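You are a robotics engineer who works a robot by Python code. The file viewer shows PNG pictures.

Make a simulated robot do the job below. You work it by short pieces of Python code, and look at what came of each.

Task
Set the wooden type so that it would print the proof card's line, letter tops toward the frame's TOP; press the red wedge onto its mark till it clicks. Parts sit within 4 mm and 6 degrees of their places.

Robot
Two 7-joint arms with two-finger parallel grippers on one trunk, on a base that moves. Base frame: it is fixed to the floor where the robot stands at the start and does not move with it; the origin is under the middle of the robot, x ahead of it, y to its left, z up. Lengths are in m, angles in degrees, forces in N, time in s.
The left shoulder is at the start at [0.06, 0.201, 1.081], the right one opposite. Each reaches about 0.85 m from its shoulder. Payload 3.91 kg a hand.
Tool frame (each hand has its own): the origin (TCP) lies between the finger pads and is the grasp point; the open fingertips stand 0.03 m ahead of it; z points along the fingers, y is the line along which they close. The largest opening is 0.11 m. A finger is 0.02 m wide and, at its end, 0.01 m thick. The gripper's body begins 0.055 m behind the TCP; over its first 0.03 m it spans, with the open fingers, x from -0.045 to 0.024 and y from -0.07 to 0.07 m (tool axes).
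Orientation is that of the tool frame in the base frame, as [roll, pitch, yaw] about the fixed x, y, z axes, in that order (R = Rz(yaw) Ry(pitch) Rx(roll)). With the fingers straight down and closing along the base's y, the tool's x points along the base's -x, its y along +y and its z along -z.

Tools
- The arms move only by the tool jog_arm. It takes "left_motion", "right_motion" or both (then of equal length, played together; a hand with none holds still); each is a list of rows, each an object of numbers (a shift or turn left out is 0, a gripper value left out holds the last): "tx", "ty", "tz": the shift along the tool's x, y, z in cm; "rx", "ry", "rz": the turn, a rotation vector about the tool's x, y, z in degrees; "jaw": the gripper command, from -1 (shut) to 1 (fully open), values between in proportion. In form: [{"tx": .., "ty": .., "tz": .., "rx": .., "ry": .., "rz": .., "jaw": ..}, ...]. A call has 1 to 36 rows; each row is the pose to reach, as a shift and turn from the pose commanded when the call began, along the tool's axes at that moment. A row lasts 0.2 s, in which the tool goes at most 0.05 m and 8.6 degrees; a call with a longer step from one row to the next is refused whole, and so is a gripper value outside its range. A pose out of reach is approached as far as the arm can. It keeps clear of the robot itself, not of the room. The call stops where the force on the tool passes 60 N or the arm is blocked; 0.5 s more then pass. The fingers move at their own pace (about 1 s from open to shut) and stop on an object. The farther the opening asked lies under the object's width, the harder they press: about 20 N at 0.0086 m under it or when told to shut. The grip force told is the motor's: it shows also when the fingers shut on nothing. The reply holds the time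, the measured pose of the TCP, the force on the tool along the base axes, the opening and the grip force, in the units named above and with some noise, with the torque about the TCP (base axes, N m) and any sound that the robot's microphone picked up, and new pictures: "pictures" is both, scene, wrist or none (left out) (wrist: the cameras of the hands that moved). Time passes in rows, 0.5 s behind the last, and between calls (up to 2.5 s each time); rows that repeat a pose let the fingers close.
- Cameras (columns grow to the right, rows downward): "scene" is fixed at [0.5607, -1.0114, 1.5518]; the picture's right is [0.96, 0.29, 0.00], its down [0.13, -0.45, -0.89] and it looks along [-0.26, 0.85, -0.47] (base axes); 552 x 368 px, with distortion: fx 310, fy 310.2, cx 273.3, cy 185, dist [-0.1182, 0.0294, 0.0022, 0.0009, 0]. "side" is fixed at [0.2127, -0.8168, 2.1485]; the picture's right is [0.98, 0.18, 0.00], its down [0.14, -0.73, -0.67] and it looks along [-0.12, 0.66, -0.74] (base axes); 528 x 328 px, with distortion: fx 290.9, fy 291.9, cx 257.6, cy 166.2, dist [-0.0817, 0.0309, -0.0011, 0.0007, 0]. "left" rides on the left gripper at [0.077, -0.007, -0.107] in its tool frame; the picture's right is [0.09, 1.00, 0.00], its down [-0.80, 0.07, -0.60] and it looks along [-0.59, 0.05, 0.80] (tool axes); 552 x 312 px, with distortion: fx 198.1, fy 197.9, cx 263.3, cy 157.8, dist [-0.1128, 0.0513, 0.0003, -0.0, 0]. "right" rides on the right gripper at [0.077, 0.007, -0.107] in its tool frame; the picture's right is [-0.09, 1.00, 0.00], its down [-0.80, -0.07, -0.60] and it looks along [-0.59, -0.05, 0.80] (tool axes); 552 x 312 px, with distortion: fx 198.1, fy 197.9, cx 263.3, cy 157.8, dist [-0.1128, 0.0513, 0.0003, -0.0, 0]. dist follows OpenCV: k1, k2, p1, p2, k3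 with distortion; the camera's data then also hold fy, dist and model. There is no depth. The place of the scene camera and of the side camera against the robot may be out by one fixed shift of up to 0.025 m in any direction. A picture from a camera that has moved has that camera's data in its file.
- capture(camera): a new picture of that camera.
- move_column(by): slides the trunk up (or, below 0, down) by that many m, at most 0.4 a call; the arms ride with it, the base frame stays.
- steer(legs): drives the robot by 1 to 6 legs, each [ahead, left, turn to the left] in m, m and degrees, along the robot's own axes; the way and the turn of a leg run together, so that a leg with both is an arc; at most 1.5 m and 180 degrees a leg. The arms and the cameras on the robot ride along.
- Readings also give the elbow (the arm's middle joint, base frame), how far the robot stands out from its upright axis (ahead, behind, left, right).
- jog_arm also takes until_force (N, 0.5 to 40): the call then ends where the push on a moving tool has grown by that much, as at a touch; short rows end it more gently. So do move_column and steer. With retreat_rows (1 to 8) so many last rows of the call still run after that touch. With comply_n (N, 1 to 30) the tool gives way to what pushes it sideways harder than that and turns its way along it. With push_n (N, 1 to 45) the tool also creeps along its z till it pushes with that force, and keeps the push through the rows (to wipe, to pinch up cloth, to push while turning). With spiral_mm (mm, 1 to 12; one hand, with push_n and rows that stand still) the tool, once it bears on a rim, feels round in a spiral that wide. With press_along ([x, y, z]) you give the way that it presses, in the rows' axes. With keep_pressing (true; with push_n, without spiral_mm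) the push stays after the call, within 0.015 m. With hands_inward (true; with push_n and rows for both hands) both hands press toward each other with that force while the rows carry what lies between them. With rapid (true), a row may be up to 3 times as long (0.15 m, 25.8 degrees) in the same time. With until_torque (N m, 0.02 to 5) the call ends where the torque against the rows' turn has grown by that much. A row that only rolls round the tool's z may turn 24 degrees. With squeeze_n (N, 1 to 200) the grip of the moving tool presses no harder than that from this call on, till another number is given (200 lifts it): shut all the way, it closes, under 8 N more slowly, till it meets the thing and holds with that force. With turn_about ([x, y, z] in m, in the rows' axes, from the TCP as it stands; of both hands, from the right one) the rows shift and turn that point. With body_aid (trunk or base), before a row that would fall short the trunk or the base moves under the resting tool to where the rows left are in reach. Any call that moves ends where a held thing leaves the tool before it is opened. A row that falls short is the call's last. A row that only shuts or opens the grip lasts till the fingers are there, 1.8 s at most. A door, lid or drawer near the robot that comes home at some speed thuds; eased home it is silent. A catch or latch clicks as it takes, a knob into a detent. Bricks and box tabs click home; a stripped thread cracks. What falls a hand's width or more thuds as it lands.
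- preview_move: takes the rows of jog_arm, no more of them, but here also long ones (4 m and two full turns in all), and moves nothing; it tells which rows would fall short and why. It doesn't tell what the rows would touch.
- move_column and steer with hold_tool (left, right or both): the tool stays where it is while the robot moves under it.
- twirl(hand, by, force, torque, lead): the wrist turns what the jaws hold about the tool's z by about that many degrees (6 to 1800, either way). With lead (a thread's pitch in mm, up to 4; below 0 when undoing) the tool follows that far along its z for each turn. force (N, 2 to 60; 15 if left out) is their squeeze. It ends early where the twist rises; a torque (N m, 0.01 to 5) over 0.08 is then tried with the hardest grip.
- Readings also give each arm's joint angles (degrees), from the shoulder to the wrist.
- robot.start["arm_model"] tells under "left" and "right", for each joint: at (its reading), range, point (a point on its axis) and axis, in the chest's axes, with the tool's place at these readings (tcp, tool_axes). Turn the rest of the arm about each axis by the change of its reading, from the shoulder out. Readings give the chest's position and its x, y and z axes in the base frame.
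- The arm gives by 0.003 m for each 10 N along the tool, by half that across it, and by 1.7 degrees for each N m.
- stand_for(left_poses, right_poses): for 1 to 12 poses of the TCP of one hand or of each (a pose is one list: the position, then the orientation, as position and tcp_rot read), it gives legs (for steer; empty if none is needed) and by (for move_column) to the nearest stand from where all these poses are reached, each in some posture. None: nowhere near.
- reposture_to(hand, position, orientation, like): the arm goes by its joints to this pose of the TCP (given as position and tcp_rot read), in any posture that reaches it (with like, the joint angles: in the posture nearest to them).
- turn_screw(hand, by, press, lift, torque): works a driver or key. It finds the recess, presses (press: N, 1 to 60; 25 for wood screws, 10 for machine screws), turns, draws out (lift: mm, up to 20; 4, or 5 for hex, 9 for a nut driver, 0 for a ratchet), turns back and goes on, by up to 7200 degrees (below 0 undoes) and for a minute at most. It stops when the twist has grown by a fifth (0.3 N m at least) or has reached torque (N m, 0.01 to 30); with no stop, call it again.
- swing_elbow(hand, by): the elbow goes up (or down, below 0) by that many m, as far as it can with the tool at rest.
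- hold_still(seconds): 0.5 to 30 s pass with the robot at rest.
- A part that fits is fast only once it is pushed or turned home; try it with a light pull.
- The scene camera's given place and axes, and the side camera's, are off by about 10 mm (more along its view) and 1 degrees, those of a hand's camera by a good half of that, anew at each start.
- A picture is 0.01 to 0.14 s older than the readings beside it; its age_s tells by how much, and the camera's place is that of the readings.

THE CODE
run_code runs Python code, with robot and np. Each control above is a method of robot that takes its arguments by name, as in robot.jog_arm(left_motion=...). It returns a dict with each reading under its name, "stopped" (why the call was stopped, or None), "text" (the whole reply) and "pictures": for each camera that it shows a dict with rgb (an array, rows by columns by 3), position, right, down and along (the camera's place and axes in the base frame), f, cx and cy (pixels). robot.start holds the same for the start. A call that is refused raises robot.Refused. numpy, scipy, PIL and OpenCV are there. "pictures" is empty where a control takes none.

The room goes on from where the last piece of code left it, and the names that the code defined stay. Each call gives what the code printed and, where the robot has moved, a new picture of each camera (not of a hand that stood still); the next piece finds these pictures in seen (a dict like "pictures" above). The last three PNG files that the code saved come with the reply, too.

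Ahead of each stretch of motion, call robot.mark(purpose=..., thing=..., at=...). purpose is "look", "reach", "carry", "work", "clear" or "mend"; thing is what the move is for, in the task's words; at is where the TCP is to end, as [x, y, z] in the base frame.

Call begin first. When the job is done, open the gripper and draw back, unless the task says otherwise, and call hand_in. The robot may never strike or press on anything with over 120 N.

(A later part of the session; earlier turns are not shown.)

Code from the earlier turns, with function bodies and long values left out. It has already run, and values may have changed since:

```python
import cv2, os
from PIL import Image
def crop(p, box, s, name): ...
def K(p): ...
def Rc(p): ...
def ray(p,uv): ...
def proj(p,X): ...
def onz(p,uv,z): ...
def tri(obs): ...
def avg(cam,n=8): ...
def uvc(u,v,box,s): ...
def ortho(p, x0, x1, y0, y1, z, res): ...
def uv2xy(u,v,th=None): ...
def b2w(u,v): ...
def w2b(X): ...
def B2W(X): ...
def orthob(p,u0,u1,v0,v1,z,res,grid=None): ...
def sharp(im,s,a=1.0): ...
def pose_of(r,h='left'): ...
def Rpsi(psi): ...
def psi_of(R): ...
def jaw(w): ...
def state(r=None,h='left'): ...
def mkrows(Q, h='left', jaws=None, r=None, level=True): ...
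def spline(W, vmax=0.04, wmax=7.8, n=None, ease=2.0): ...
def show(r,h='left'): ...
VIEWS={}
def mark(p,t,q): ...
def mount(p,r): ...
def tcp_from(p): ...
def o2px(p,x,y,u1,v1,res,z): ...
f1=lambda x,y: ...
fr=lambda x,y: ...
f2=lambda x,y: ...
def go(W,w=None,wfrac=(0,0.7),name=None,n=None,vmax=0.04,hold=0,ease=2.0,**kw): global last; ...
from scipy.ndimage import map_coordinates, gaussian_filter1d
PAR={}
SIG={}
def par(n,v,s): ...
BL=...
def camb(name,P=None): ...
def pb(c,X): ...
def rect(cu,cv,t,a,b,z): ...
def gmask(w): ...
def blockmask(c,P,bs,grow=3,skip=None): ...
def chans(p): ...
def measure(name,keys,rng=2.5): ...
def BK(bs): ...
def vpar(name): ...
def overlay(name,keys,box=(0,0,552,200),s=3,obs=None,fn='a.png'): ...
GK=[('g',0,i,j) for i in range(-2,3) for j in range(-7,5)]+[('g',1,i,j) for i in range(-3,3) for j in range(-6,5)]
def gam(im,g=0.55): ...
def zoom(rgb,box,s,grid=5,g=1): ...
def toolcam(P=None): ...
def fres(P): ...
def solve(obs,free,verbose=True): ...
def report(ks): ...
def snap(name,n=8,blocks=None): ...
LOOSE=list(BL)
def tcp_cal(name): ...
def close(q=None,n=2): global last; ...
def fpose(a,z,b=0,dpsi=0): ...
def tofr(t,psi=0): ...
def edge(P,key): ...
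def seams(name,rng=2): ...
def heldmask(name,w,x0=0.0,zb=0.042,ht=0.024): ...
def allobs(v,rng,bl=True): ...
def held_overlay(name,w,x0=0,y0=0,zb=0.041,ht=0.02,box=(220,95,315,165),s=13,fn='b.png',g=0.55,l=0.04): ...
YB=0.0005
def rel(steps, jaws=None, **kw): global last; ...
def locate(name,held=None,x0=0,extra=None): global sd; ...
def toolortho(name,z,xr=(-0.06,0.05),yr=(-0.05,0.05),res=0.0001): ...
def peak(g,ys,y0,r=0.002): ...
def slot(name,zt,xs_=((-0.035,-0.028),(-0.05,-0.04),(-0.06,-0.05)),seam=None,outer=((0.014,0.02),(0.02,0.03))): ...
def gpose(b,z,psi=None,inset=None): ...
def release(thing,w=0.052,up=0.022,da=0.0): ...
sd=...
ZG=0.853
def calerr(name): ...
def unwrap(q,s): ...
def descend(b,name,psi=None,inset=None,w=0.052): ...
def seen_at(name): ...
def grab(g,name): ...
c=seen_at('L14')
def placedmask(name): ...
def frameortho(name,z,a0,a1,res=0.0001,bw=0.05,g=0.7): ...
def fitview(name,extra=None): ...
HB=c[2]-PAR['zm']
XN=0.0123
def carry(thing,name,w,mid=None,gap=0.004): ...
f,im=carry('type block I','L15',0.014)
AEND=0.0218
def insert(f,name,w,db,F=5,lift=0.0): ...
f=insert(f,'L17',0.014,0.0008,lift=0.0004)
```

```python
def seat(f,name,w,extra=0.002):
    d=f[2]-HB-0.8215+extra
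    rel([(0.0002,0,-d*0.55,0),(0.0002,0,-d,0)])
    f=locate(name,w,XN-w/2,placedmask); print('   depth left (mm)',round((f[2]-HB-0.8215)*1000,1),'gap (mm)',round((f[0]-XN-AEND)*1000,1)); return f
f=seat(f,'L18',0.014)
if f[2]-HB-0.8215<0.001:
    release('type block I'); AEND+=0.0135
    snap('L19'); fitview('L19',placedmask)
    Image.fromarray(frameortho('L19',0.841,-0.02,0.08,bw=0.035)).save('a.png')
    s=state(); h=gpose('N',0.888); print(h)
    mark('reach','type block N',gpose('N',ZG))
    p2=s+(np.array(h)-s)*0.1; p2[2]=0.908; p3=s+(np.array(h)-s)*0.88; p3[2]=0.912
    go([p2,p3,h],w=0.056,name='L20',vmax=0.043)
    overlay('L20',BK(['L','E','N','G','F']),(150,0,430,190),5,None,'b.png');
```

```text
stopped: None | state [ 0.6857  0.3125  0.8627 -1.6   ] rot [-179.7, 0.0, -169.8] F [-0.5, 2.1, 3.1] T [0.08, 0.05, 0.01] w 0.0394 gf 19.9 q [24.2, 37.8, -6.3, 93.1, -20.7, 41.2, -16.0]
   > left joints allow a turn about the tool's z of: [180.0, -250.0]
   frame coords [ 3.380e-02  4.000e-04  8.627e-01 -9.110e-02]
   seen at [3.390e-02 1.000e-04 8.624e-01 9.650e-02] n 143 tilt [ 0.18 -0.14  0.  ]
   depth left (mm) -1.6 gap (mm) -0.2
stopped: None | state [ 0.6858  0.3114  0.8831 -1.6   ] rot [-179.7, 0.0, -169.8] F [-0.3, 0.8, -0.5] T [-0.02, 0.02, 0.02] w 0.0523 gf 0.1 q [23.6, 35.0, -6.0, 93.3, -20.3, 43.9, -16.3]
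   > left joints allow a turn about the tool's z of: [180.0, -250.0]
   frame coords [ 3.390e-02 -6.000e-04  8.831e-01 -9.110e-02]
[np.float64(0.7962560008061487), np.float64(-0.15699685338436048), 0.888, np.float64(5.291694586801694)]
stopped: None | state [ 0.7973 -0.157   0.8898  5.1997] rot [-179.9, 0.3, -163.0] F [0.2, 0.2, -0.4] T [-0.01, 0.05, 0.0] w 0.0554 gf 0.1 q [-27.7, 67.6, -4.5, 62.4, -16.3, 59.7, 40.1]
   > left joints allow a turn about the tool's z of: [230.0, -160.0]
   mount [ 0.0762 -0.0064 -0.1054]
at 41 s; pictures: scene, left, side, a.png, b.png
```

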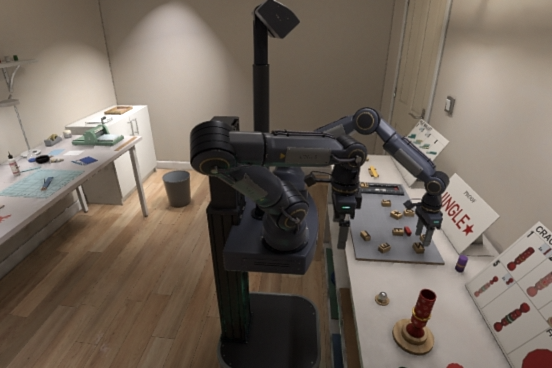

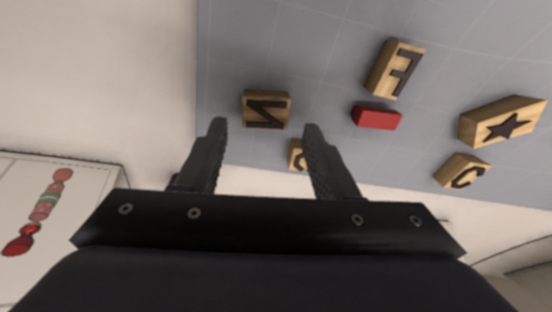

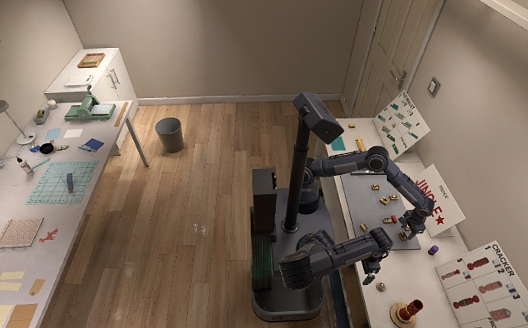

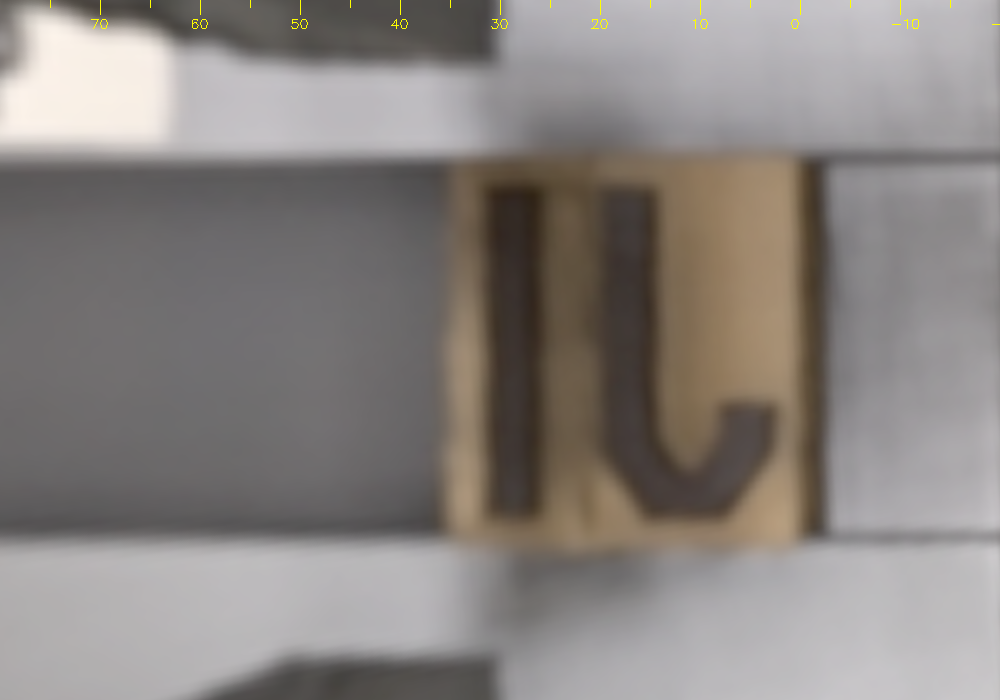

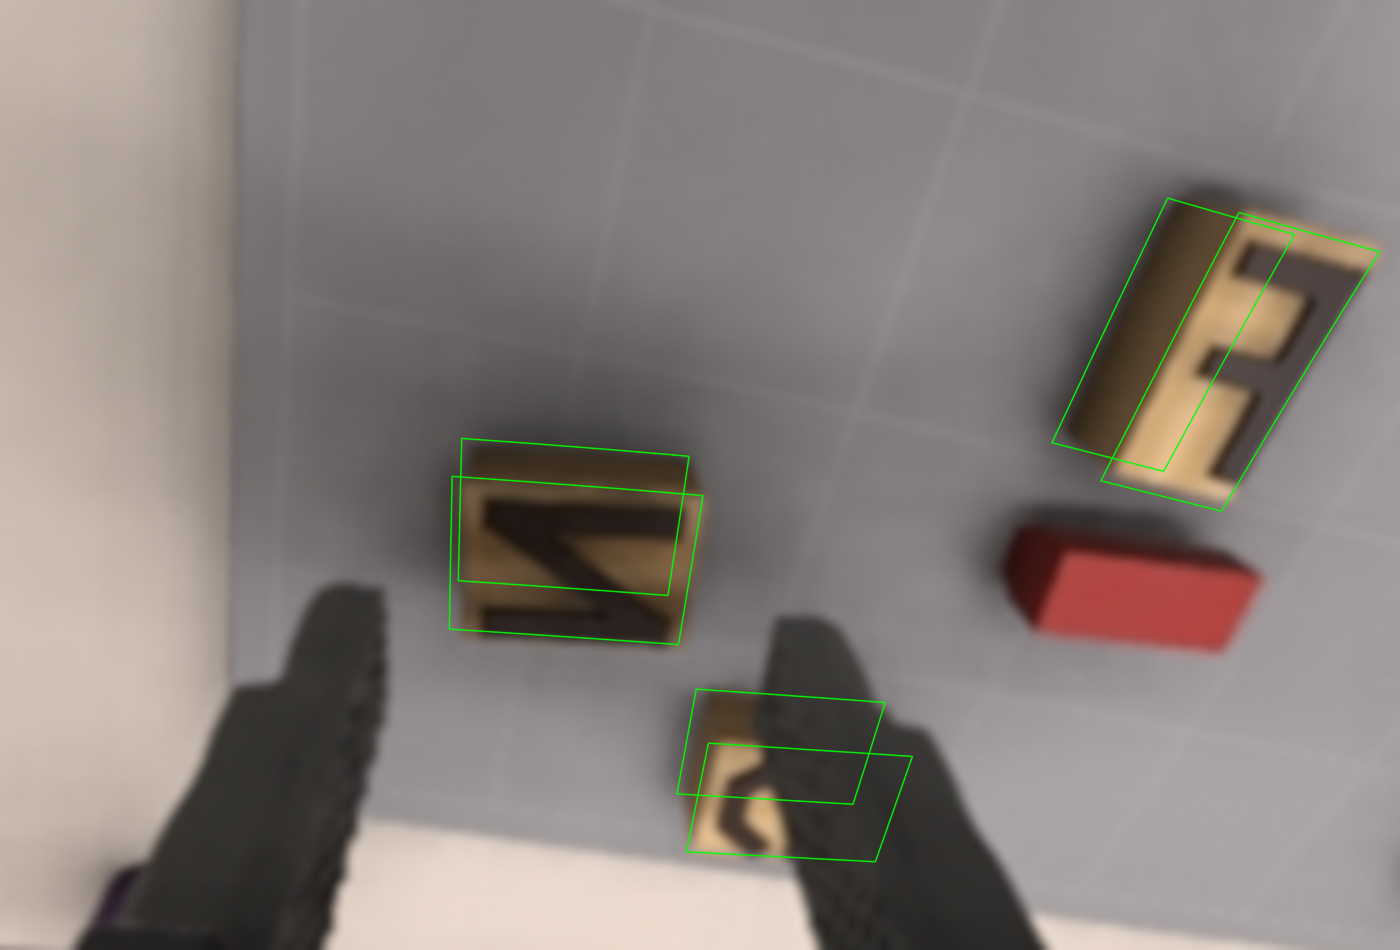

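```python
ZF=0.8200;ZR=0.8298
def refine(name,bs,others=('L1','L2','L12')):
    global sd
    vs=[v for v in others if v!=name]+[name]
    for k in vpar(name): SIG[k]=(0,0.00075 if k[-2]=='t' else 0.003)
    for rng in(3,2): solve(measure(name,GK,rng),vpar(name),False)
    for rng in(3.5,2.5,2):
        obs=sum([measure(v,BK(bs),rng) for v in vs],[]); sd=solve(obs,[b+x for b in bs for x in 'uvtw'],rng==2)
    for b in bs: print('  ',b,[round(float(PAR[b+x]),4) for x in 'uvtw'])
    return obs
obs=refine('L20','NGS')
overlay('L20',BK('NG'),(220,70,340,185),9,obs,'b.png');
g=descend('N','L20'); print(g)
grab(g,'L21')
LOOSE.remove('N'); c=seen_at('L22'); HB=c[2]-PAR['zm']
held_overlay('L22',0.028,0.0,YB,zb=HB,fn='a.png')
```

```text
n 86 rms px 0.379 median 0.304
   N [0.7968, -0.1561, 7.1882, 0.0284]
   G [0.8399, -0.102, 5.3499, 0.0276]
   S [0.7712, 0.0687, 38.9146, 0.0348]
stopped: None | state [ 0.7957 -0.1539  0.8521  6.9993] rot [179.8, -0.4, -161.2] F [-0.4, 0.2, -0.3] T [0.02, -0.02, 0.01] w 0.0525 gf 0.0 q [-26.8, 71.0, -5.2, 62.8, -16.0, 56.2, 41.6]
   > left joints allow a turn about the tool's z of: [230.0, -160.0]
[np.float64(0.7967751265951875), np.float64(-0.15605663683291782), 0.853, np.float64(7.1882003122126035)]
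   seen [ 0.7963 -0.154   0.8529] 7.17 n 121
   corr [ 0.0005 -0.002   0.0001  0.016 ]
stopped: None | state [ 0.7965 -0.1559  0.8523  7.5   ] rot [-179.8, 0.0, -160.7] F [-0.8, -0.6, 0.1] T [-0.04, -0.04, 0.0] w 0.0393 gf 20.2 q [-26.9, 71.0, -5.3, 62.9, -15.8, 55.6, 42.1]
   > left joints allow a turn about the tool's z of: [230.0, -160.0]
   seen [ 0.7968 -0.156   0.852 ] 7.6 n 128
at 44 s; pictures: scene, left, side, b.png, a.png
```

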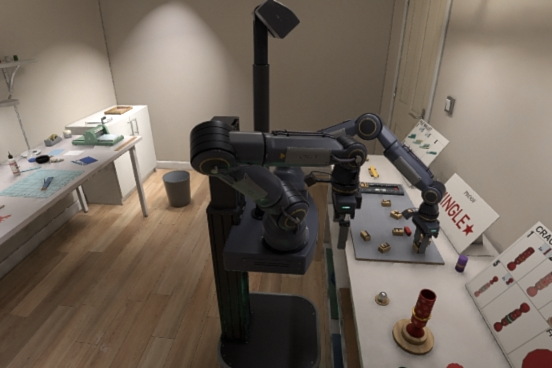

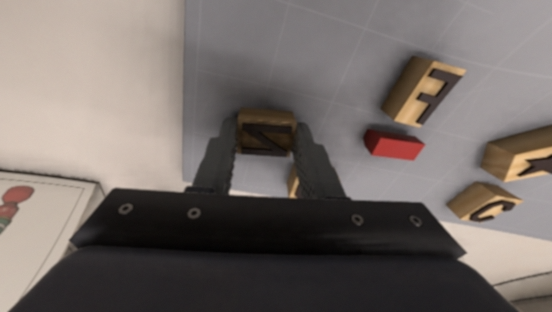

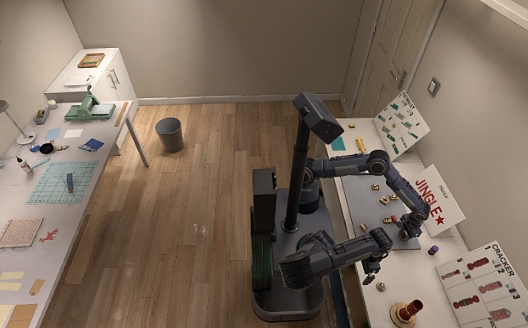

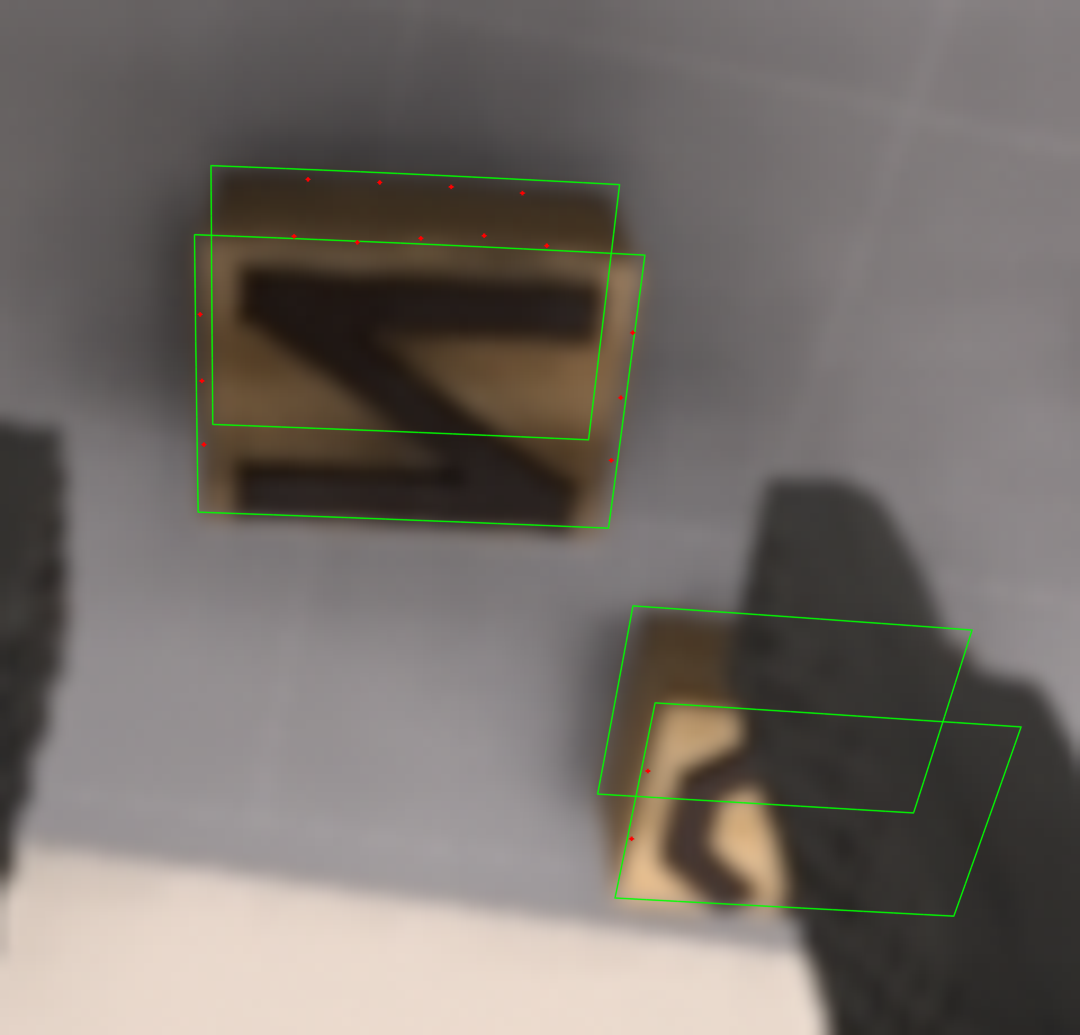

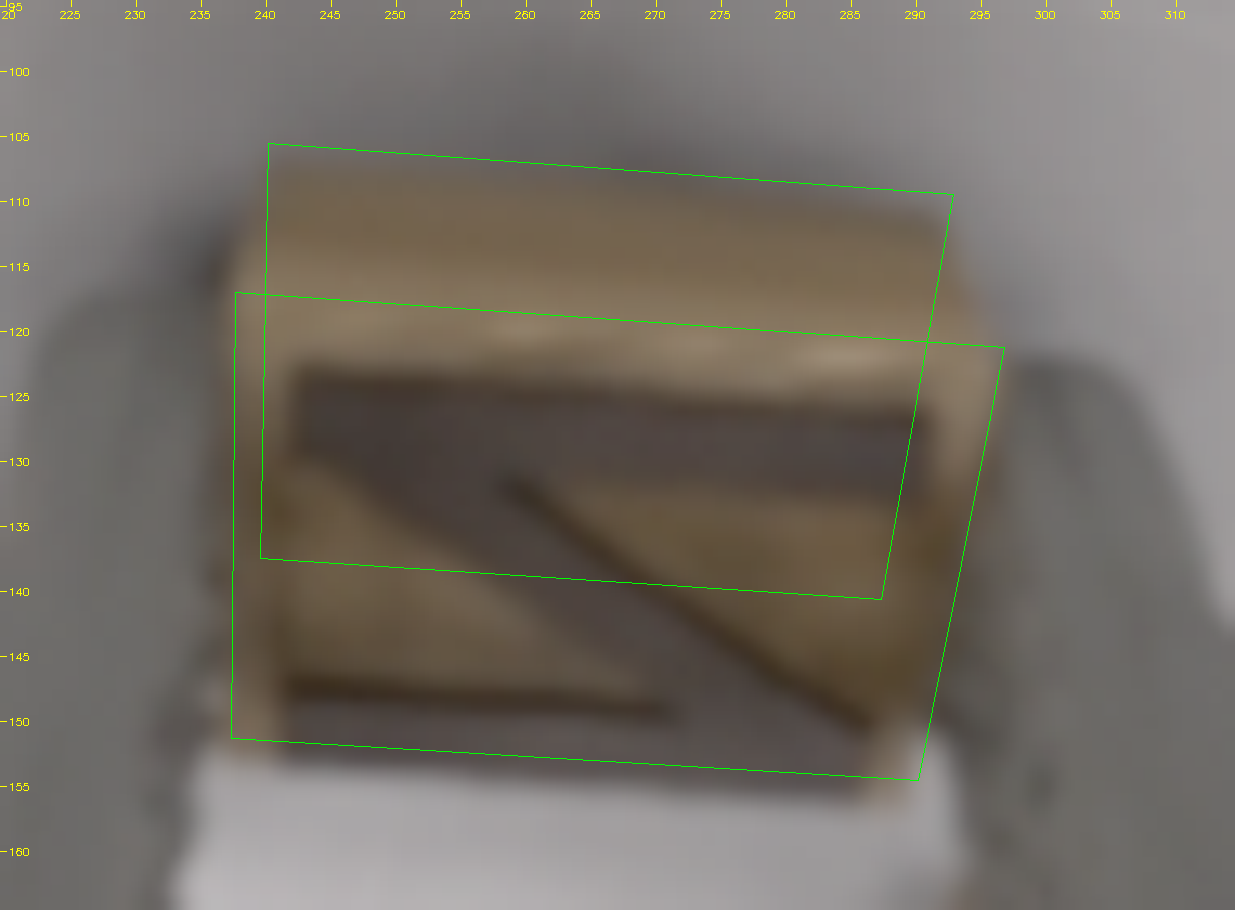

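```python
XN=0.0135; AEND=0.0353
def carry(thing,name,w,gap=0.004,psi_end=None,n=None):
    s=state(); h=np.array(fpose(AEND+XN+gap,ZR+HB+0.004,b=0.0003))
    if psi_end is not None: s[3]=psi_end+(s[3]-psi_end+180)%360-180
    mark('carry',thing,fpose(AEND+XN,ZF+HB))
    p1=s.copy(); p1[2]=0.888; p1[:2]+=0.02*(h[:2]-s[:2]); p1[3]+=0.01*(h[3]-s[3])
    p2=s+(h-s)*0.22; p2[2]=0.912
    p3=s+(h-s)*0.93; p3[0]=0.5*(p3[0]+h[0]+0.008); p3[2]=0.912; p3[3]=s[3]+(h[3]-s[3])*0.97
    p4=h.copy(); p4[0]+=0.001; p4[2]=0.895
    go([p1,p2,p3,p4,h],vmax=0.04,ease=2.5,n=n)
    f=locate(name,w,XN-w/2,placedmask); im=slot(name,f[2])
    print('   above rim (mm)',round((f[2]-HB-ZR)*1000,1),'gap (mm)',round((f[0]-XN-AEND)*1000,1))
    Image.fromarray(gam(np.clip(im,0,255),0.6)).save('a.png')
    return f
f=carry('type block N','L23',0.029)
```

```text
stopped: None | state [ 0.7047  0.3108  0.8774 -1.4002] rot [179.8, -0.1, -169.6] F [-0.4, 0.1, 0.3] T [-0.03, 0.01, -0.02] w 0.0393 gf 20.5 q [22.3, 38.1, -6.4, 89.4, -20.0, 44.9, -15.5]
   > left joints allow a turn about the tool's z of: [180.0, -240.0]
   seen at [5.250e-02 5.000e-04 8.764e-01 2.559e-01] n 121 tilt [-0.25 -0.07 -0.  ]
   slot centre, width (mm): [('in', -0.035, 1.95, 41.1), ('in', -0.05, -0.55, 41.3), ('in', -0.06, -0.75, 41.7), ('out', 0.014, -0.4, 79.2), ('out', 0.02, -0.4, 79.2)]
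   above rim (mm) 5.0 gap (mm) 3.7
at 48 s; pictures: scene, left, side, a.png
```

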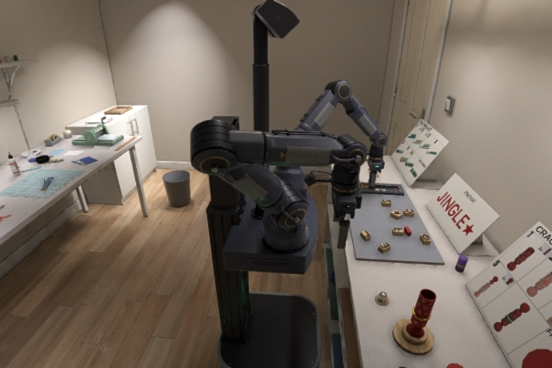

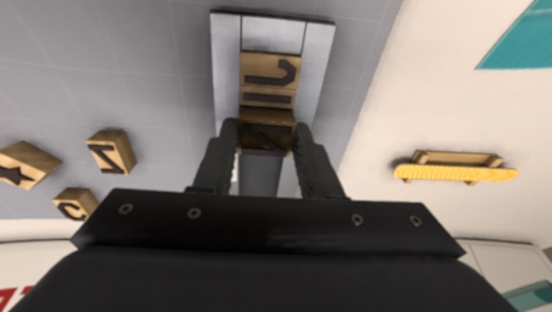

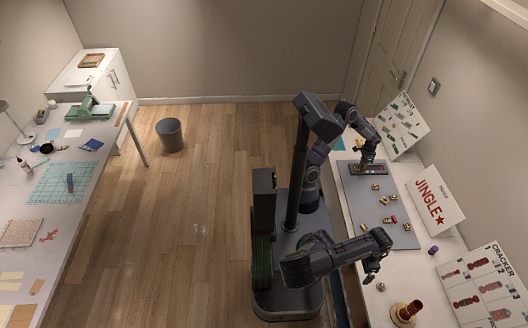

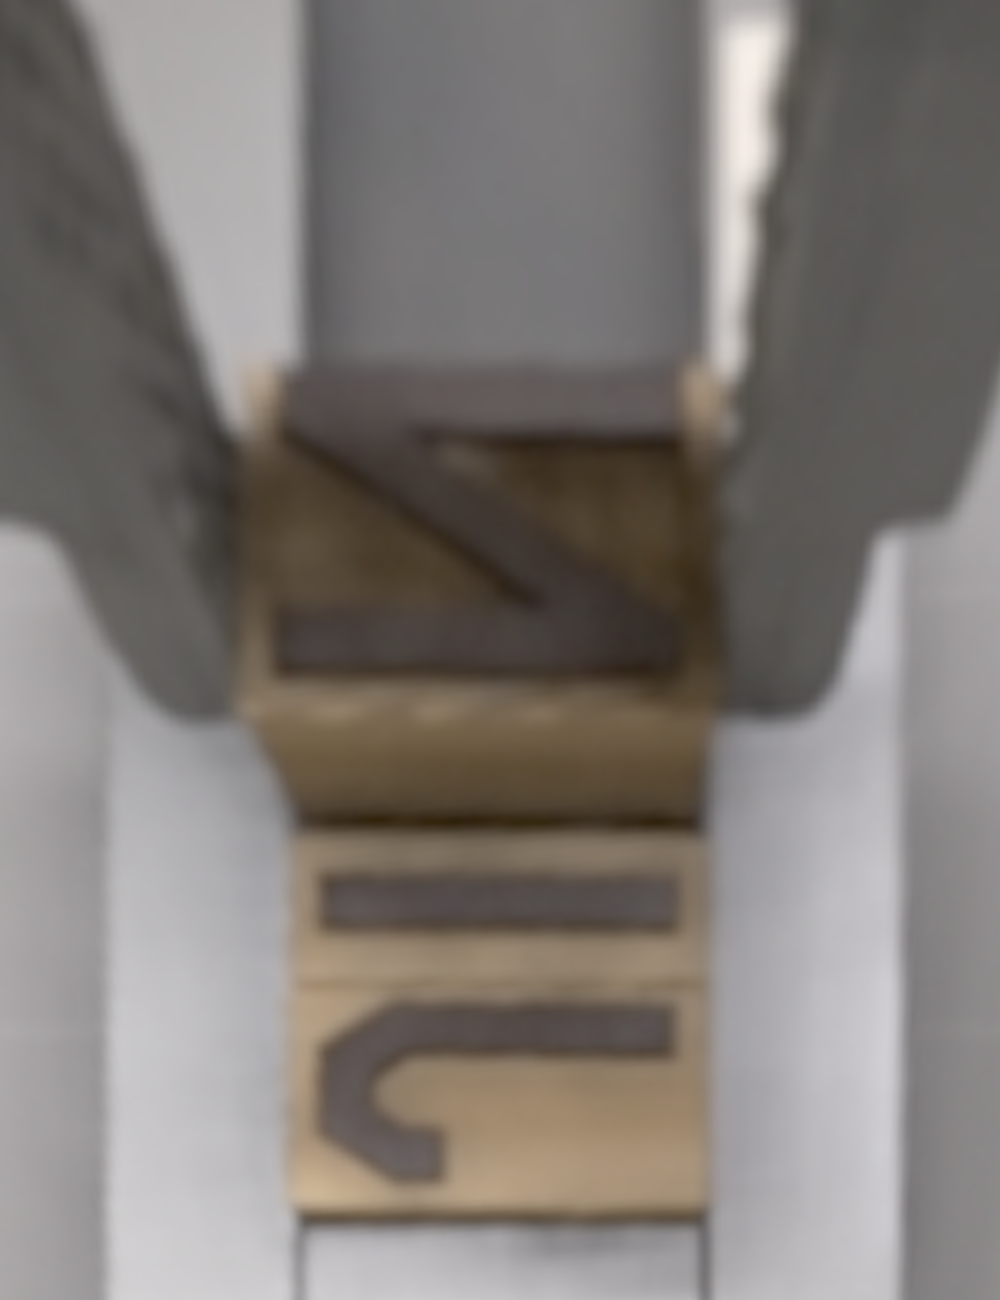

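```python
def slotc(name,zt):
    im,xs,ys=toolortho(name,zt-0.831,xr=(-0.07,0.06)); l=im.mean(2); o=[]
    for x0,x1 in((0.014,0.02),(0.02,0.03),(0.03,0.04)):
        pr=l[(xs>x0)&(xs<x1)].mean(0); g1=gaussian_filter1d(pr,6,order=1); a,b=peak(g1,ys,0.040,0.003),peak(-g1,ys,-0.039,0.003); o.append(((a+b)/2,a-b))
    pr=l[(xs>-0.052)&(xs<-0.043)].mean(0); g1=gaussian_filter1d(pr,4,order=1); a,b=peak(-g1,ys,0.021,0.003),peak(g1,ys,-0.020,0.003)
    print('   slot outer',(np.array(o)*1000).round(2).tolist(),'inner',round((a+b)*500,2),round((a-b)*1000,2))
    return np.array(o),(a+b)/2,im
def near(f,name,w,db,to=0.0012):
    dz=ZR+HB+to-f[2]; dp=-f[3] if abs(f[3])>0.2 else 0
    rel([(0,db*0.8,dz*0.6,dp),(0,db,dz,dp)])
    f=locate(name,w,XN-w/2,placedmask); o,i,im=slotc(name,f[2])
    print('   above rim (mm)',round((f[2]-HB-ZR)*1000,1),'gap (mm)',round((f[0]-XN-AEND)*1000,1))
    return f,o,i
def insert(f,name,w,db,F=5,lift=0.0):
    dz=ZF+HB+0.0022-f[2]; da=AEND+XN-0.003-f[0]
    rows=[(0,db,lift,0)] if abs(db)>0.0003 else []
    n=int(np.ceil(-dz/0.003))
    rows+=[(0,db,dz*(i+1)/n,0) for i in range(n)]
    m=int(np.ceil(-da/0.002)); rows+=[(da*(i+1)/m,db,dz,0) for i in range(m)]
    print('   rows',len(rows),'db',round(db,4),'dz',round(dz,4),'da',round(da,4))
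    rel(rows,until_force=F)
    f=locate(name,w,XN-w/2,placedmask); o,i,im=slotc(name,f[2])
    print('   depth left (mm)',round((f[2]-HB-ZF)*1000,1),'gap (mm)',round((f[0]-XN-AEND)*1000,1))
    Image.fromarray(gam(np.clip(im,0,255),0.6)).save('a.png')
    return f
f,o,i=near(f,'L24',0.029,-0.0003)
```

```text
stopped: None | state [ 0.703   0.31    0.8732 -1.8998] rot [179.8, 0.1, -170.1] F [-0.2, 0.0, -0.2] T [0.0, 0.01, -0.01] w 0.0393 gf 19.8 q [22.4, 38.6, -6.4, 89.4, -20.2, 44.4, -15.7]
   > left joints allow a turn about the tool's z of: [180.0, -240.0]
   frame coords [ 0.0512 -0.0016  0.8732 -0.3909]
   seen at [ 0.0527 -0.001   0.8729 -0.2571] n 120 tilt [-0.19  0.05 -0.  ]
   slot outer [[1.05, 78.9], [0.95, 78.9], [0.85, 79.1]] inner 1.4 41.4
   above rim (mm) 1.5 gap (mm) 3.9
at 49 s; pictures: scene, left, side
```

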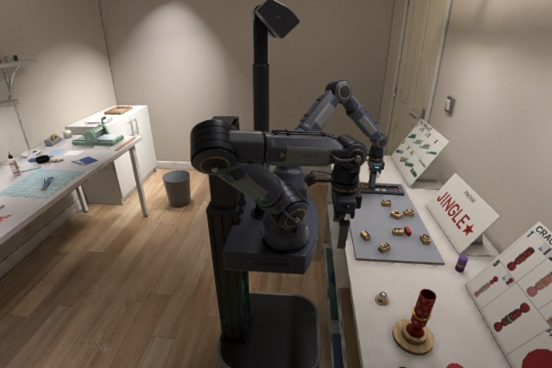

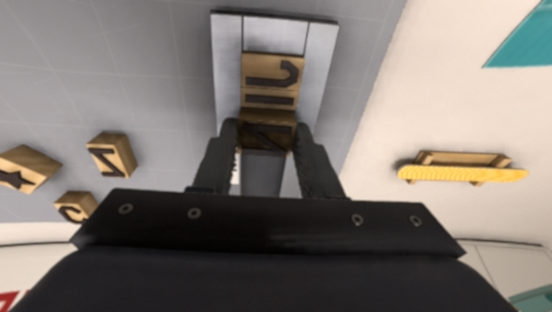

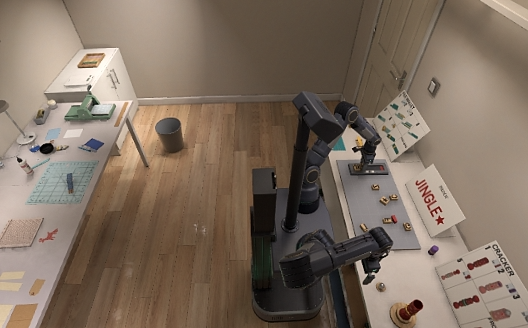

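```python
f=insert(f,'L25',0.029,0.0009)
```

```text
rows 9 db 0.0009 dz -0.0091 da -0.0069
stopped: stopped in row 6 (left hand): the force on the tool changed by as much as was asked; the commanded pose now lies on the row's line, as far along as the tool got | state [ 0.7041  0.3121  0.8655 -1.8998] rot [179.8, 0.1, -170.1] F [-0.8, 0.8, -1.1] T [0.03, 0.04, 0.0] w 0.0393 gf 20.0 q [22.8, 39.8, -6.5, 89.0, -20.2, 43.6, -15.8]
   > left joints allow a turn about the tool's z of: [180.0, -240.0]
   > stopped in row 6 (left hand): the force on the tool changed by as much as was asked; the commanded pose now lies on the row's line, as far along as the tool got
   frame coords [ 5.220e-02  5.000e-04  8.655e-01 -3.909e-01]
   seen at [ 5.350e-02  1.000e-04  8.644e-01 -2.483e-01] n 110 tilt [-0.27  0.02  0.  ]
   slot outer [[-0.1, 79.0], [-0.15, 79.1], [-0.15, 79.1]] inner 0.15 41.7
   depth left (mm) 2.7 gap (mm) 4.7
at 50 s; pictures: scene, left, side, a.png
```

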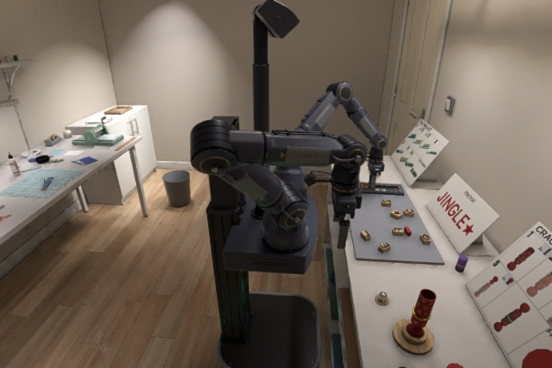

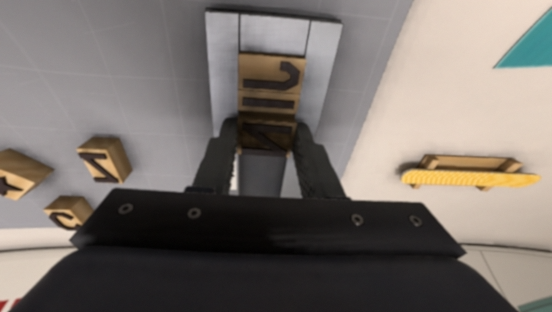

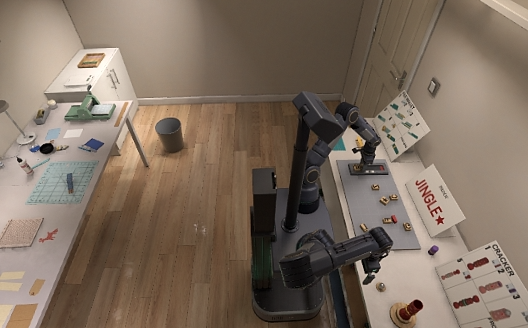

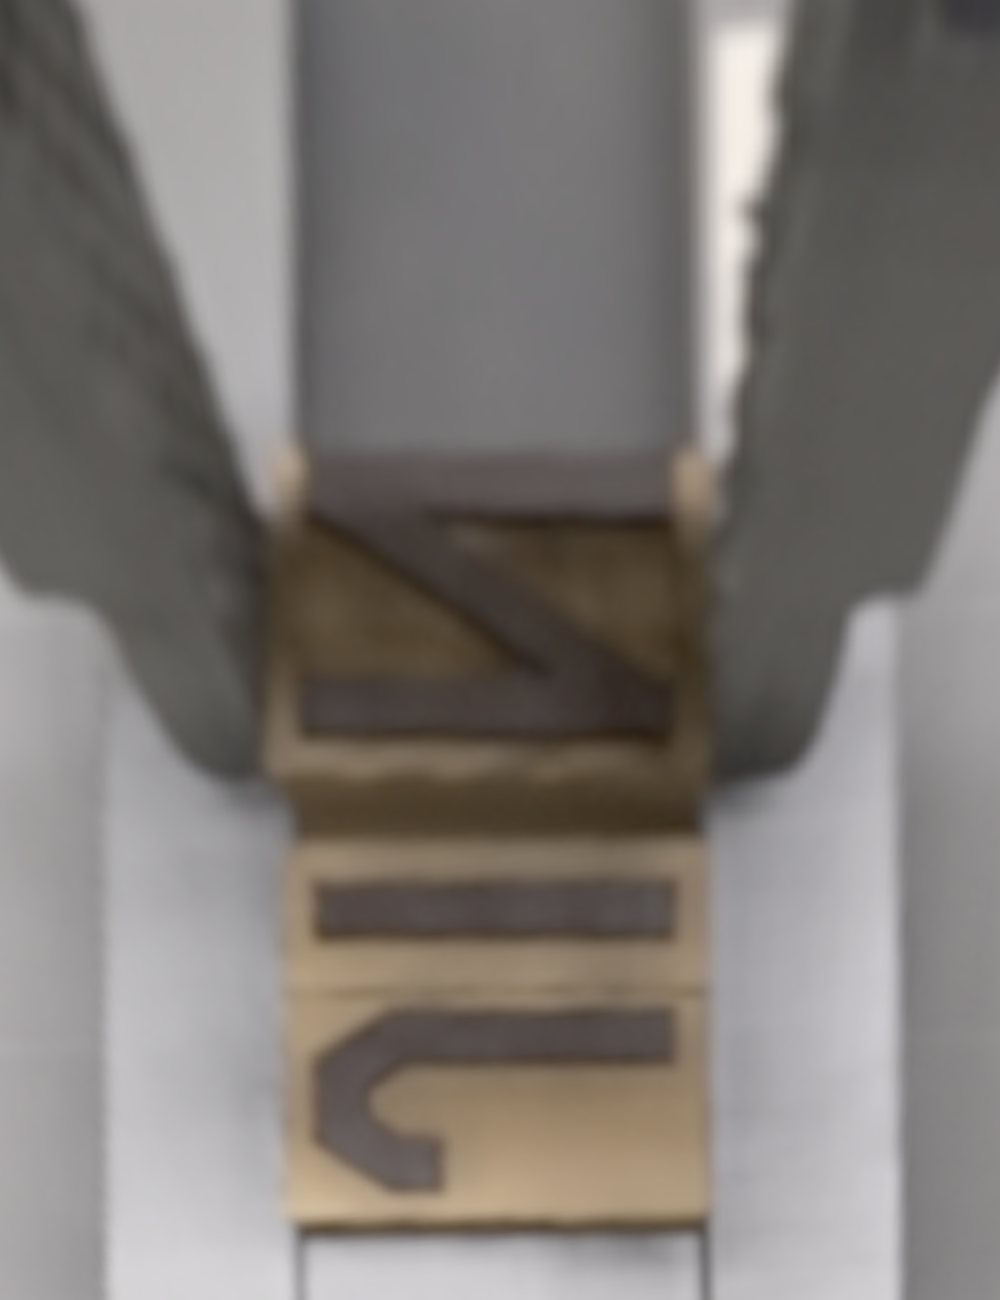

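```python
def slide(f,name,w,F=4.5):
    da=AEND+XN-0.003-f[0]; m=int(np.ceil(-da/0.002))
    rel([(da*(i+1)/m,0,0,0) for i in range(m)],until_force=F)
    f=locate(name,w,XN-w/2,placedmask)
    print('   depth left (mm)',round((f[2]-HB-ZF)*1000,1),'gap (mm)',round((f[0]-XN-AEND)*1000,1)); return f
def seat(f,name,w,extra=0.0008):
    d=f[2]-HB-ZF+extra
    rel([(0.0001,0,-d*0.55,0),(0.0001,0,-d,0)])
    f=locate(name,w,XN-w/2,placedmask); print('   depth left (mm)',round((f[2]-HB-ZF)*1000,1),'gap (mm)',round((f[0]-XN-AEND)*1000,1))
    o,i,im=slotc(name,f[2]); Image.fromarray(gam(np.clip(im,0,255),0.6)).save('a.png'); return f
f=slide(f,'L26',0.029)
if f[0]-XN-AEND<0.001: f=seat(f,'L27',0.029)
Image.fromarray(np.hstack([orthob(VIEWS['L2'],0.80,0.88,-0.15,-0.06,0.831,0.0002)]+[orthob(camb(n),0.80,0.88,-0.15,-0.06,0.832,0.0002) for n in('L2','L20')])).save('b.png')
```

```text
stopped: stopped in row 4 (left hand): the force on the tool changed by as much as was asked; the commanded pose now lies on the row's line, as far along as the tool got | state [ 0.7003  0.3107  0.8629 -1.7997] rot [179.8, 0.2, -170.0] F [1.2, 0.7, -0.5] T [0.0, -0.03, 0.0] w 0.0393 gf 19.9 q [23.0, 39.4, -6.6, 90.1, -20.3, 42.7, -15.8]
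   > left joints allow a turn about the tool's z of: [180.0, -240.0]
   > stopped in row 4 (left hand): the force on the tool changed by as much as was asked; the commanded pose now lies on the row's line, as far along as the tool got
   frame coords [ 0.0484 -0.001   0.8629 -0.2907]
   seen at [ 4.910e-02  1.000e-04  8.628e-01 -2.010e-01] n 120 tilt [-0.27 -0.08  0.  ]
   depth left (mm) 1.1 gap (mm) 0.3
stopped: None | state [ 0.7016  0.3127  0.8617 -1.7997] rot [179.7, 0.1, -170.0] F [-0.6, 3.1, 1.2] T [0.17, 0.01, 0.02] w 0.0393 gf 20.4 q [22.8, 39.5, -6.8, 90.1, -20.4, 42.6, -15.6]
   > left joints allow a turn about the tool's z of: [180.0, -240.0]
   frame coords [ 0.0496  0.0011  0.8617 -0.2908]
   seen at [ 0.0491  0.      0.862  -0.1367] n 121 tilt [-0.37 -0.01 -0.  ]
   depth left (mm) 0.3 gap (mm) 0.3
   slot outer [[-0.0, 79.0], [-0.05, 79.1], [-0.05, 79.1]] inner 0.1 41.8
at 53 s; pictures: scene, left, side, a.png, b.png
```

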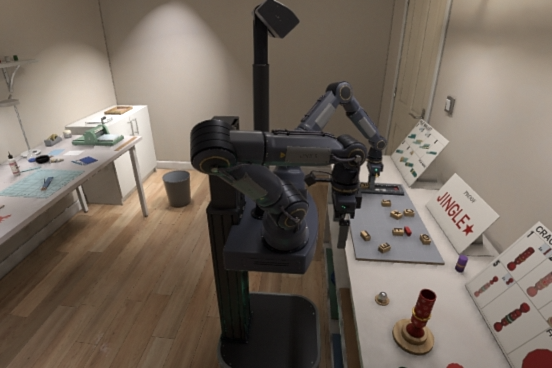

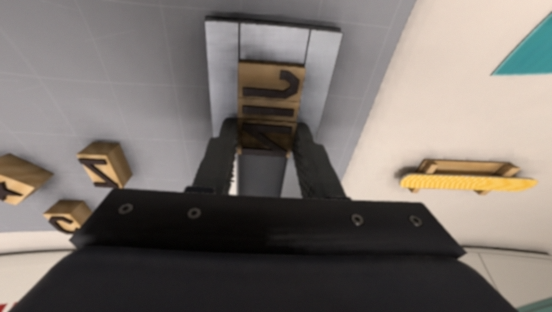

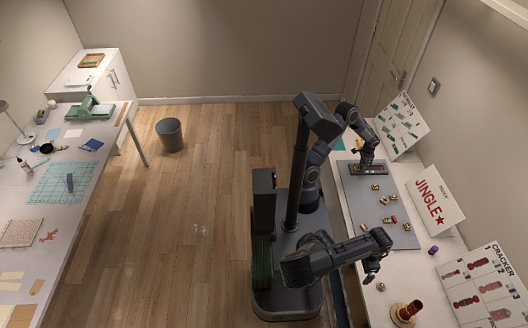

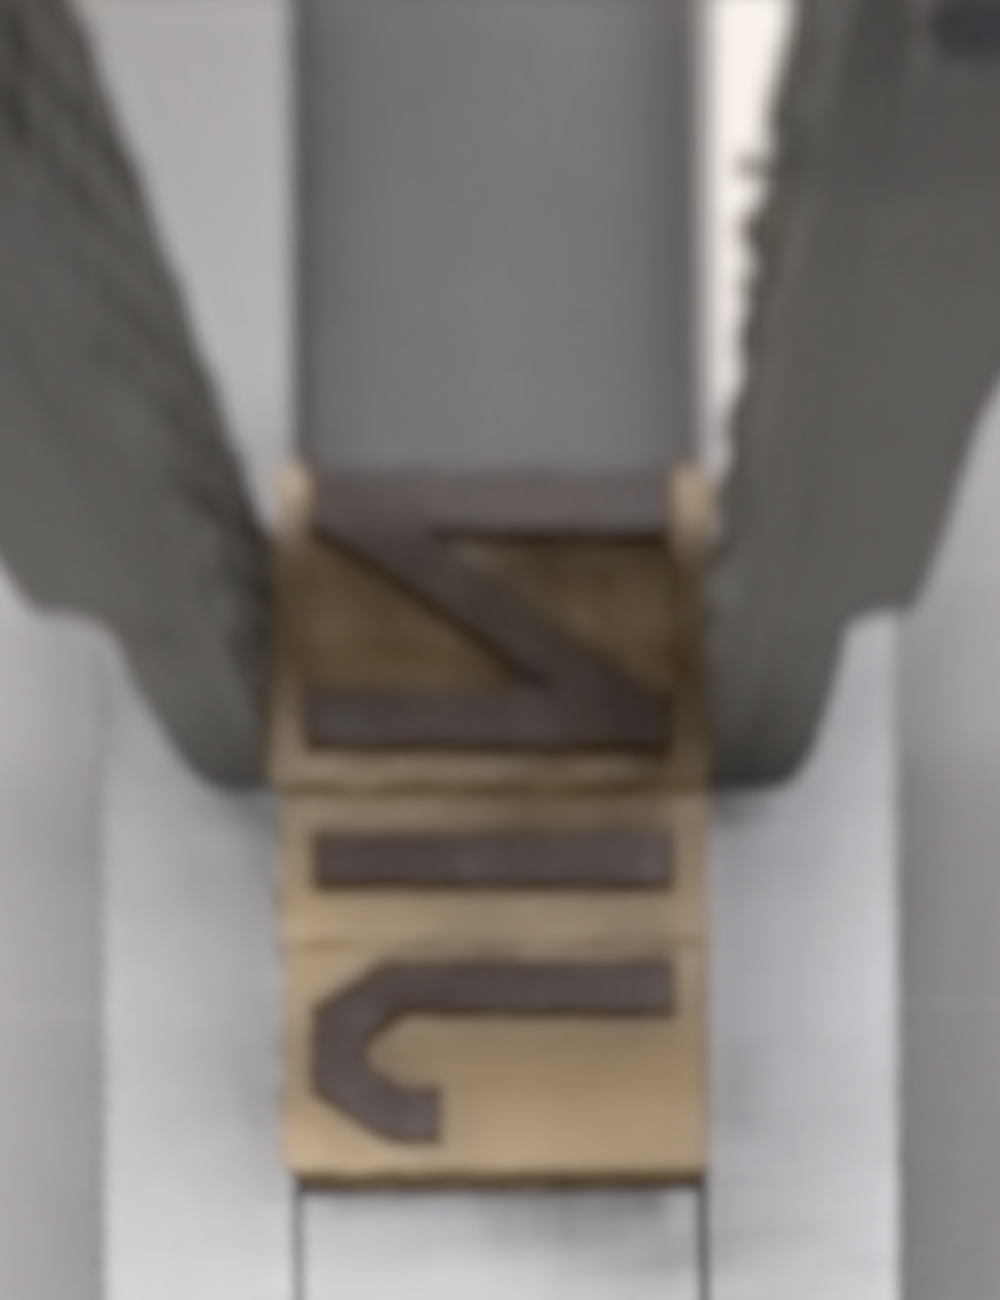

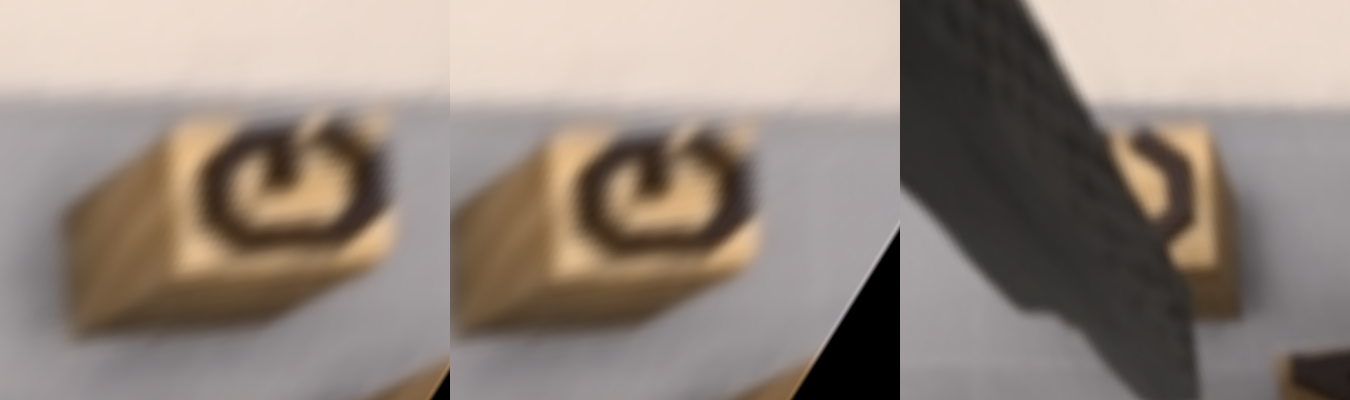

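```python
def toblock(b,name,psi=None,inset=None,z=0.888,n=None,w=0.056):
    s=state(); h=np.array(gpose(b,z,psi,inset)); print(h)
    mark('reach',NAMES[b],gpose(b,ZG,psi,inset))
    p2=s+(h-s)*0.1; p2[2]=0.908; p3=s+(h-s)*0.88; p3[2]=max(0.912,z+0.015); p3[3]=s[3]+(h[3]-s[3])*0.94
    go([p2,p3,h],w=w,name=name,vmax=0.043,n=n)
NAMES={b:'type block '+b for b in BL}; NAMES['S']='type block star'
release('type block N'); AEND=0.0645
snap('L28'); fitview('L28',placedmask)
Image.fromarray(frameortho('L28',0.841,-0.01,0.10,bw=0.035)).save('a.png')
toblock('G','L29')
obs=refine('L29','G',('L2','L20'))
overlay('L29',BK('G'),(220,70,340,150),10,obs,'b.png');
```

```text
stopped: None | state [ 0.7018  0.3103  0.8839 -1.7997] rot [179.7, 0.1, -170.0] F [0.3, -0.2, -0.3] T [-0.05, 0.01, 0.03] w 0.0524 gf 0.0 q [22.1, 37.1, -6.5, 90.1, -20.1, 45.3, -15.8]
   > left joints allow a turn about the tool's z of: [180.0, -240.0]
   frame coords [ 0.0499 -0.0013  0.8839 -0.2908]
[ 0.83994653 -0.10203646  0.888       5.34993274]
stopped: None | state [ 0.8363 -0.1006  0.8902  5.    ] rot [180.0, -0.2, -163.2] F [0.5, -0.6, -0.3] T [0.01, 0.03, -0.04] w 0.0555 gf 0.1 q [-21.4, 68.0, -5.4, 56.9, -15.6, 62.8, 32.0]
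   > left joints allow a turn about the tool's z of: [220.0, -160.0]
   mount [ 0.0757 -0.0057 -0.1065]
n 24 rms px 0.332 median 0.308
   G [0.8406, -0.1019, 3.4779, 0.0281]
at 59 s; pictures: scene, left, side, a.png, b.png
```

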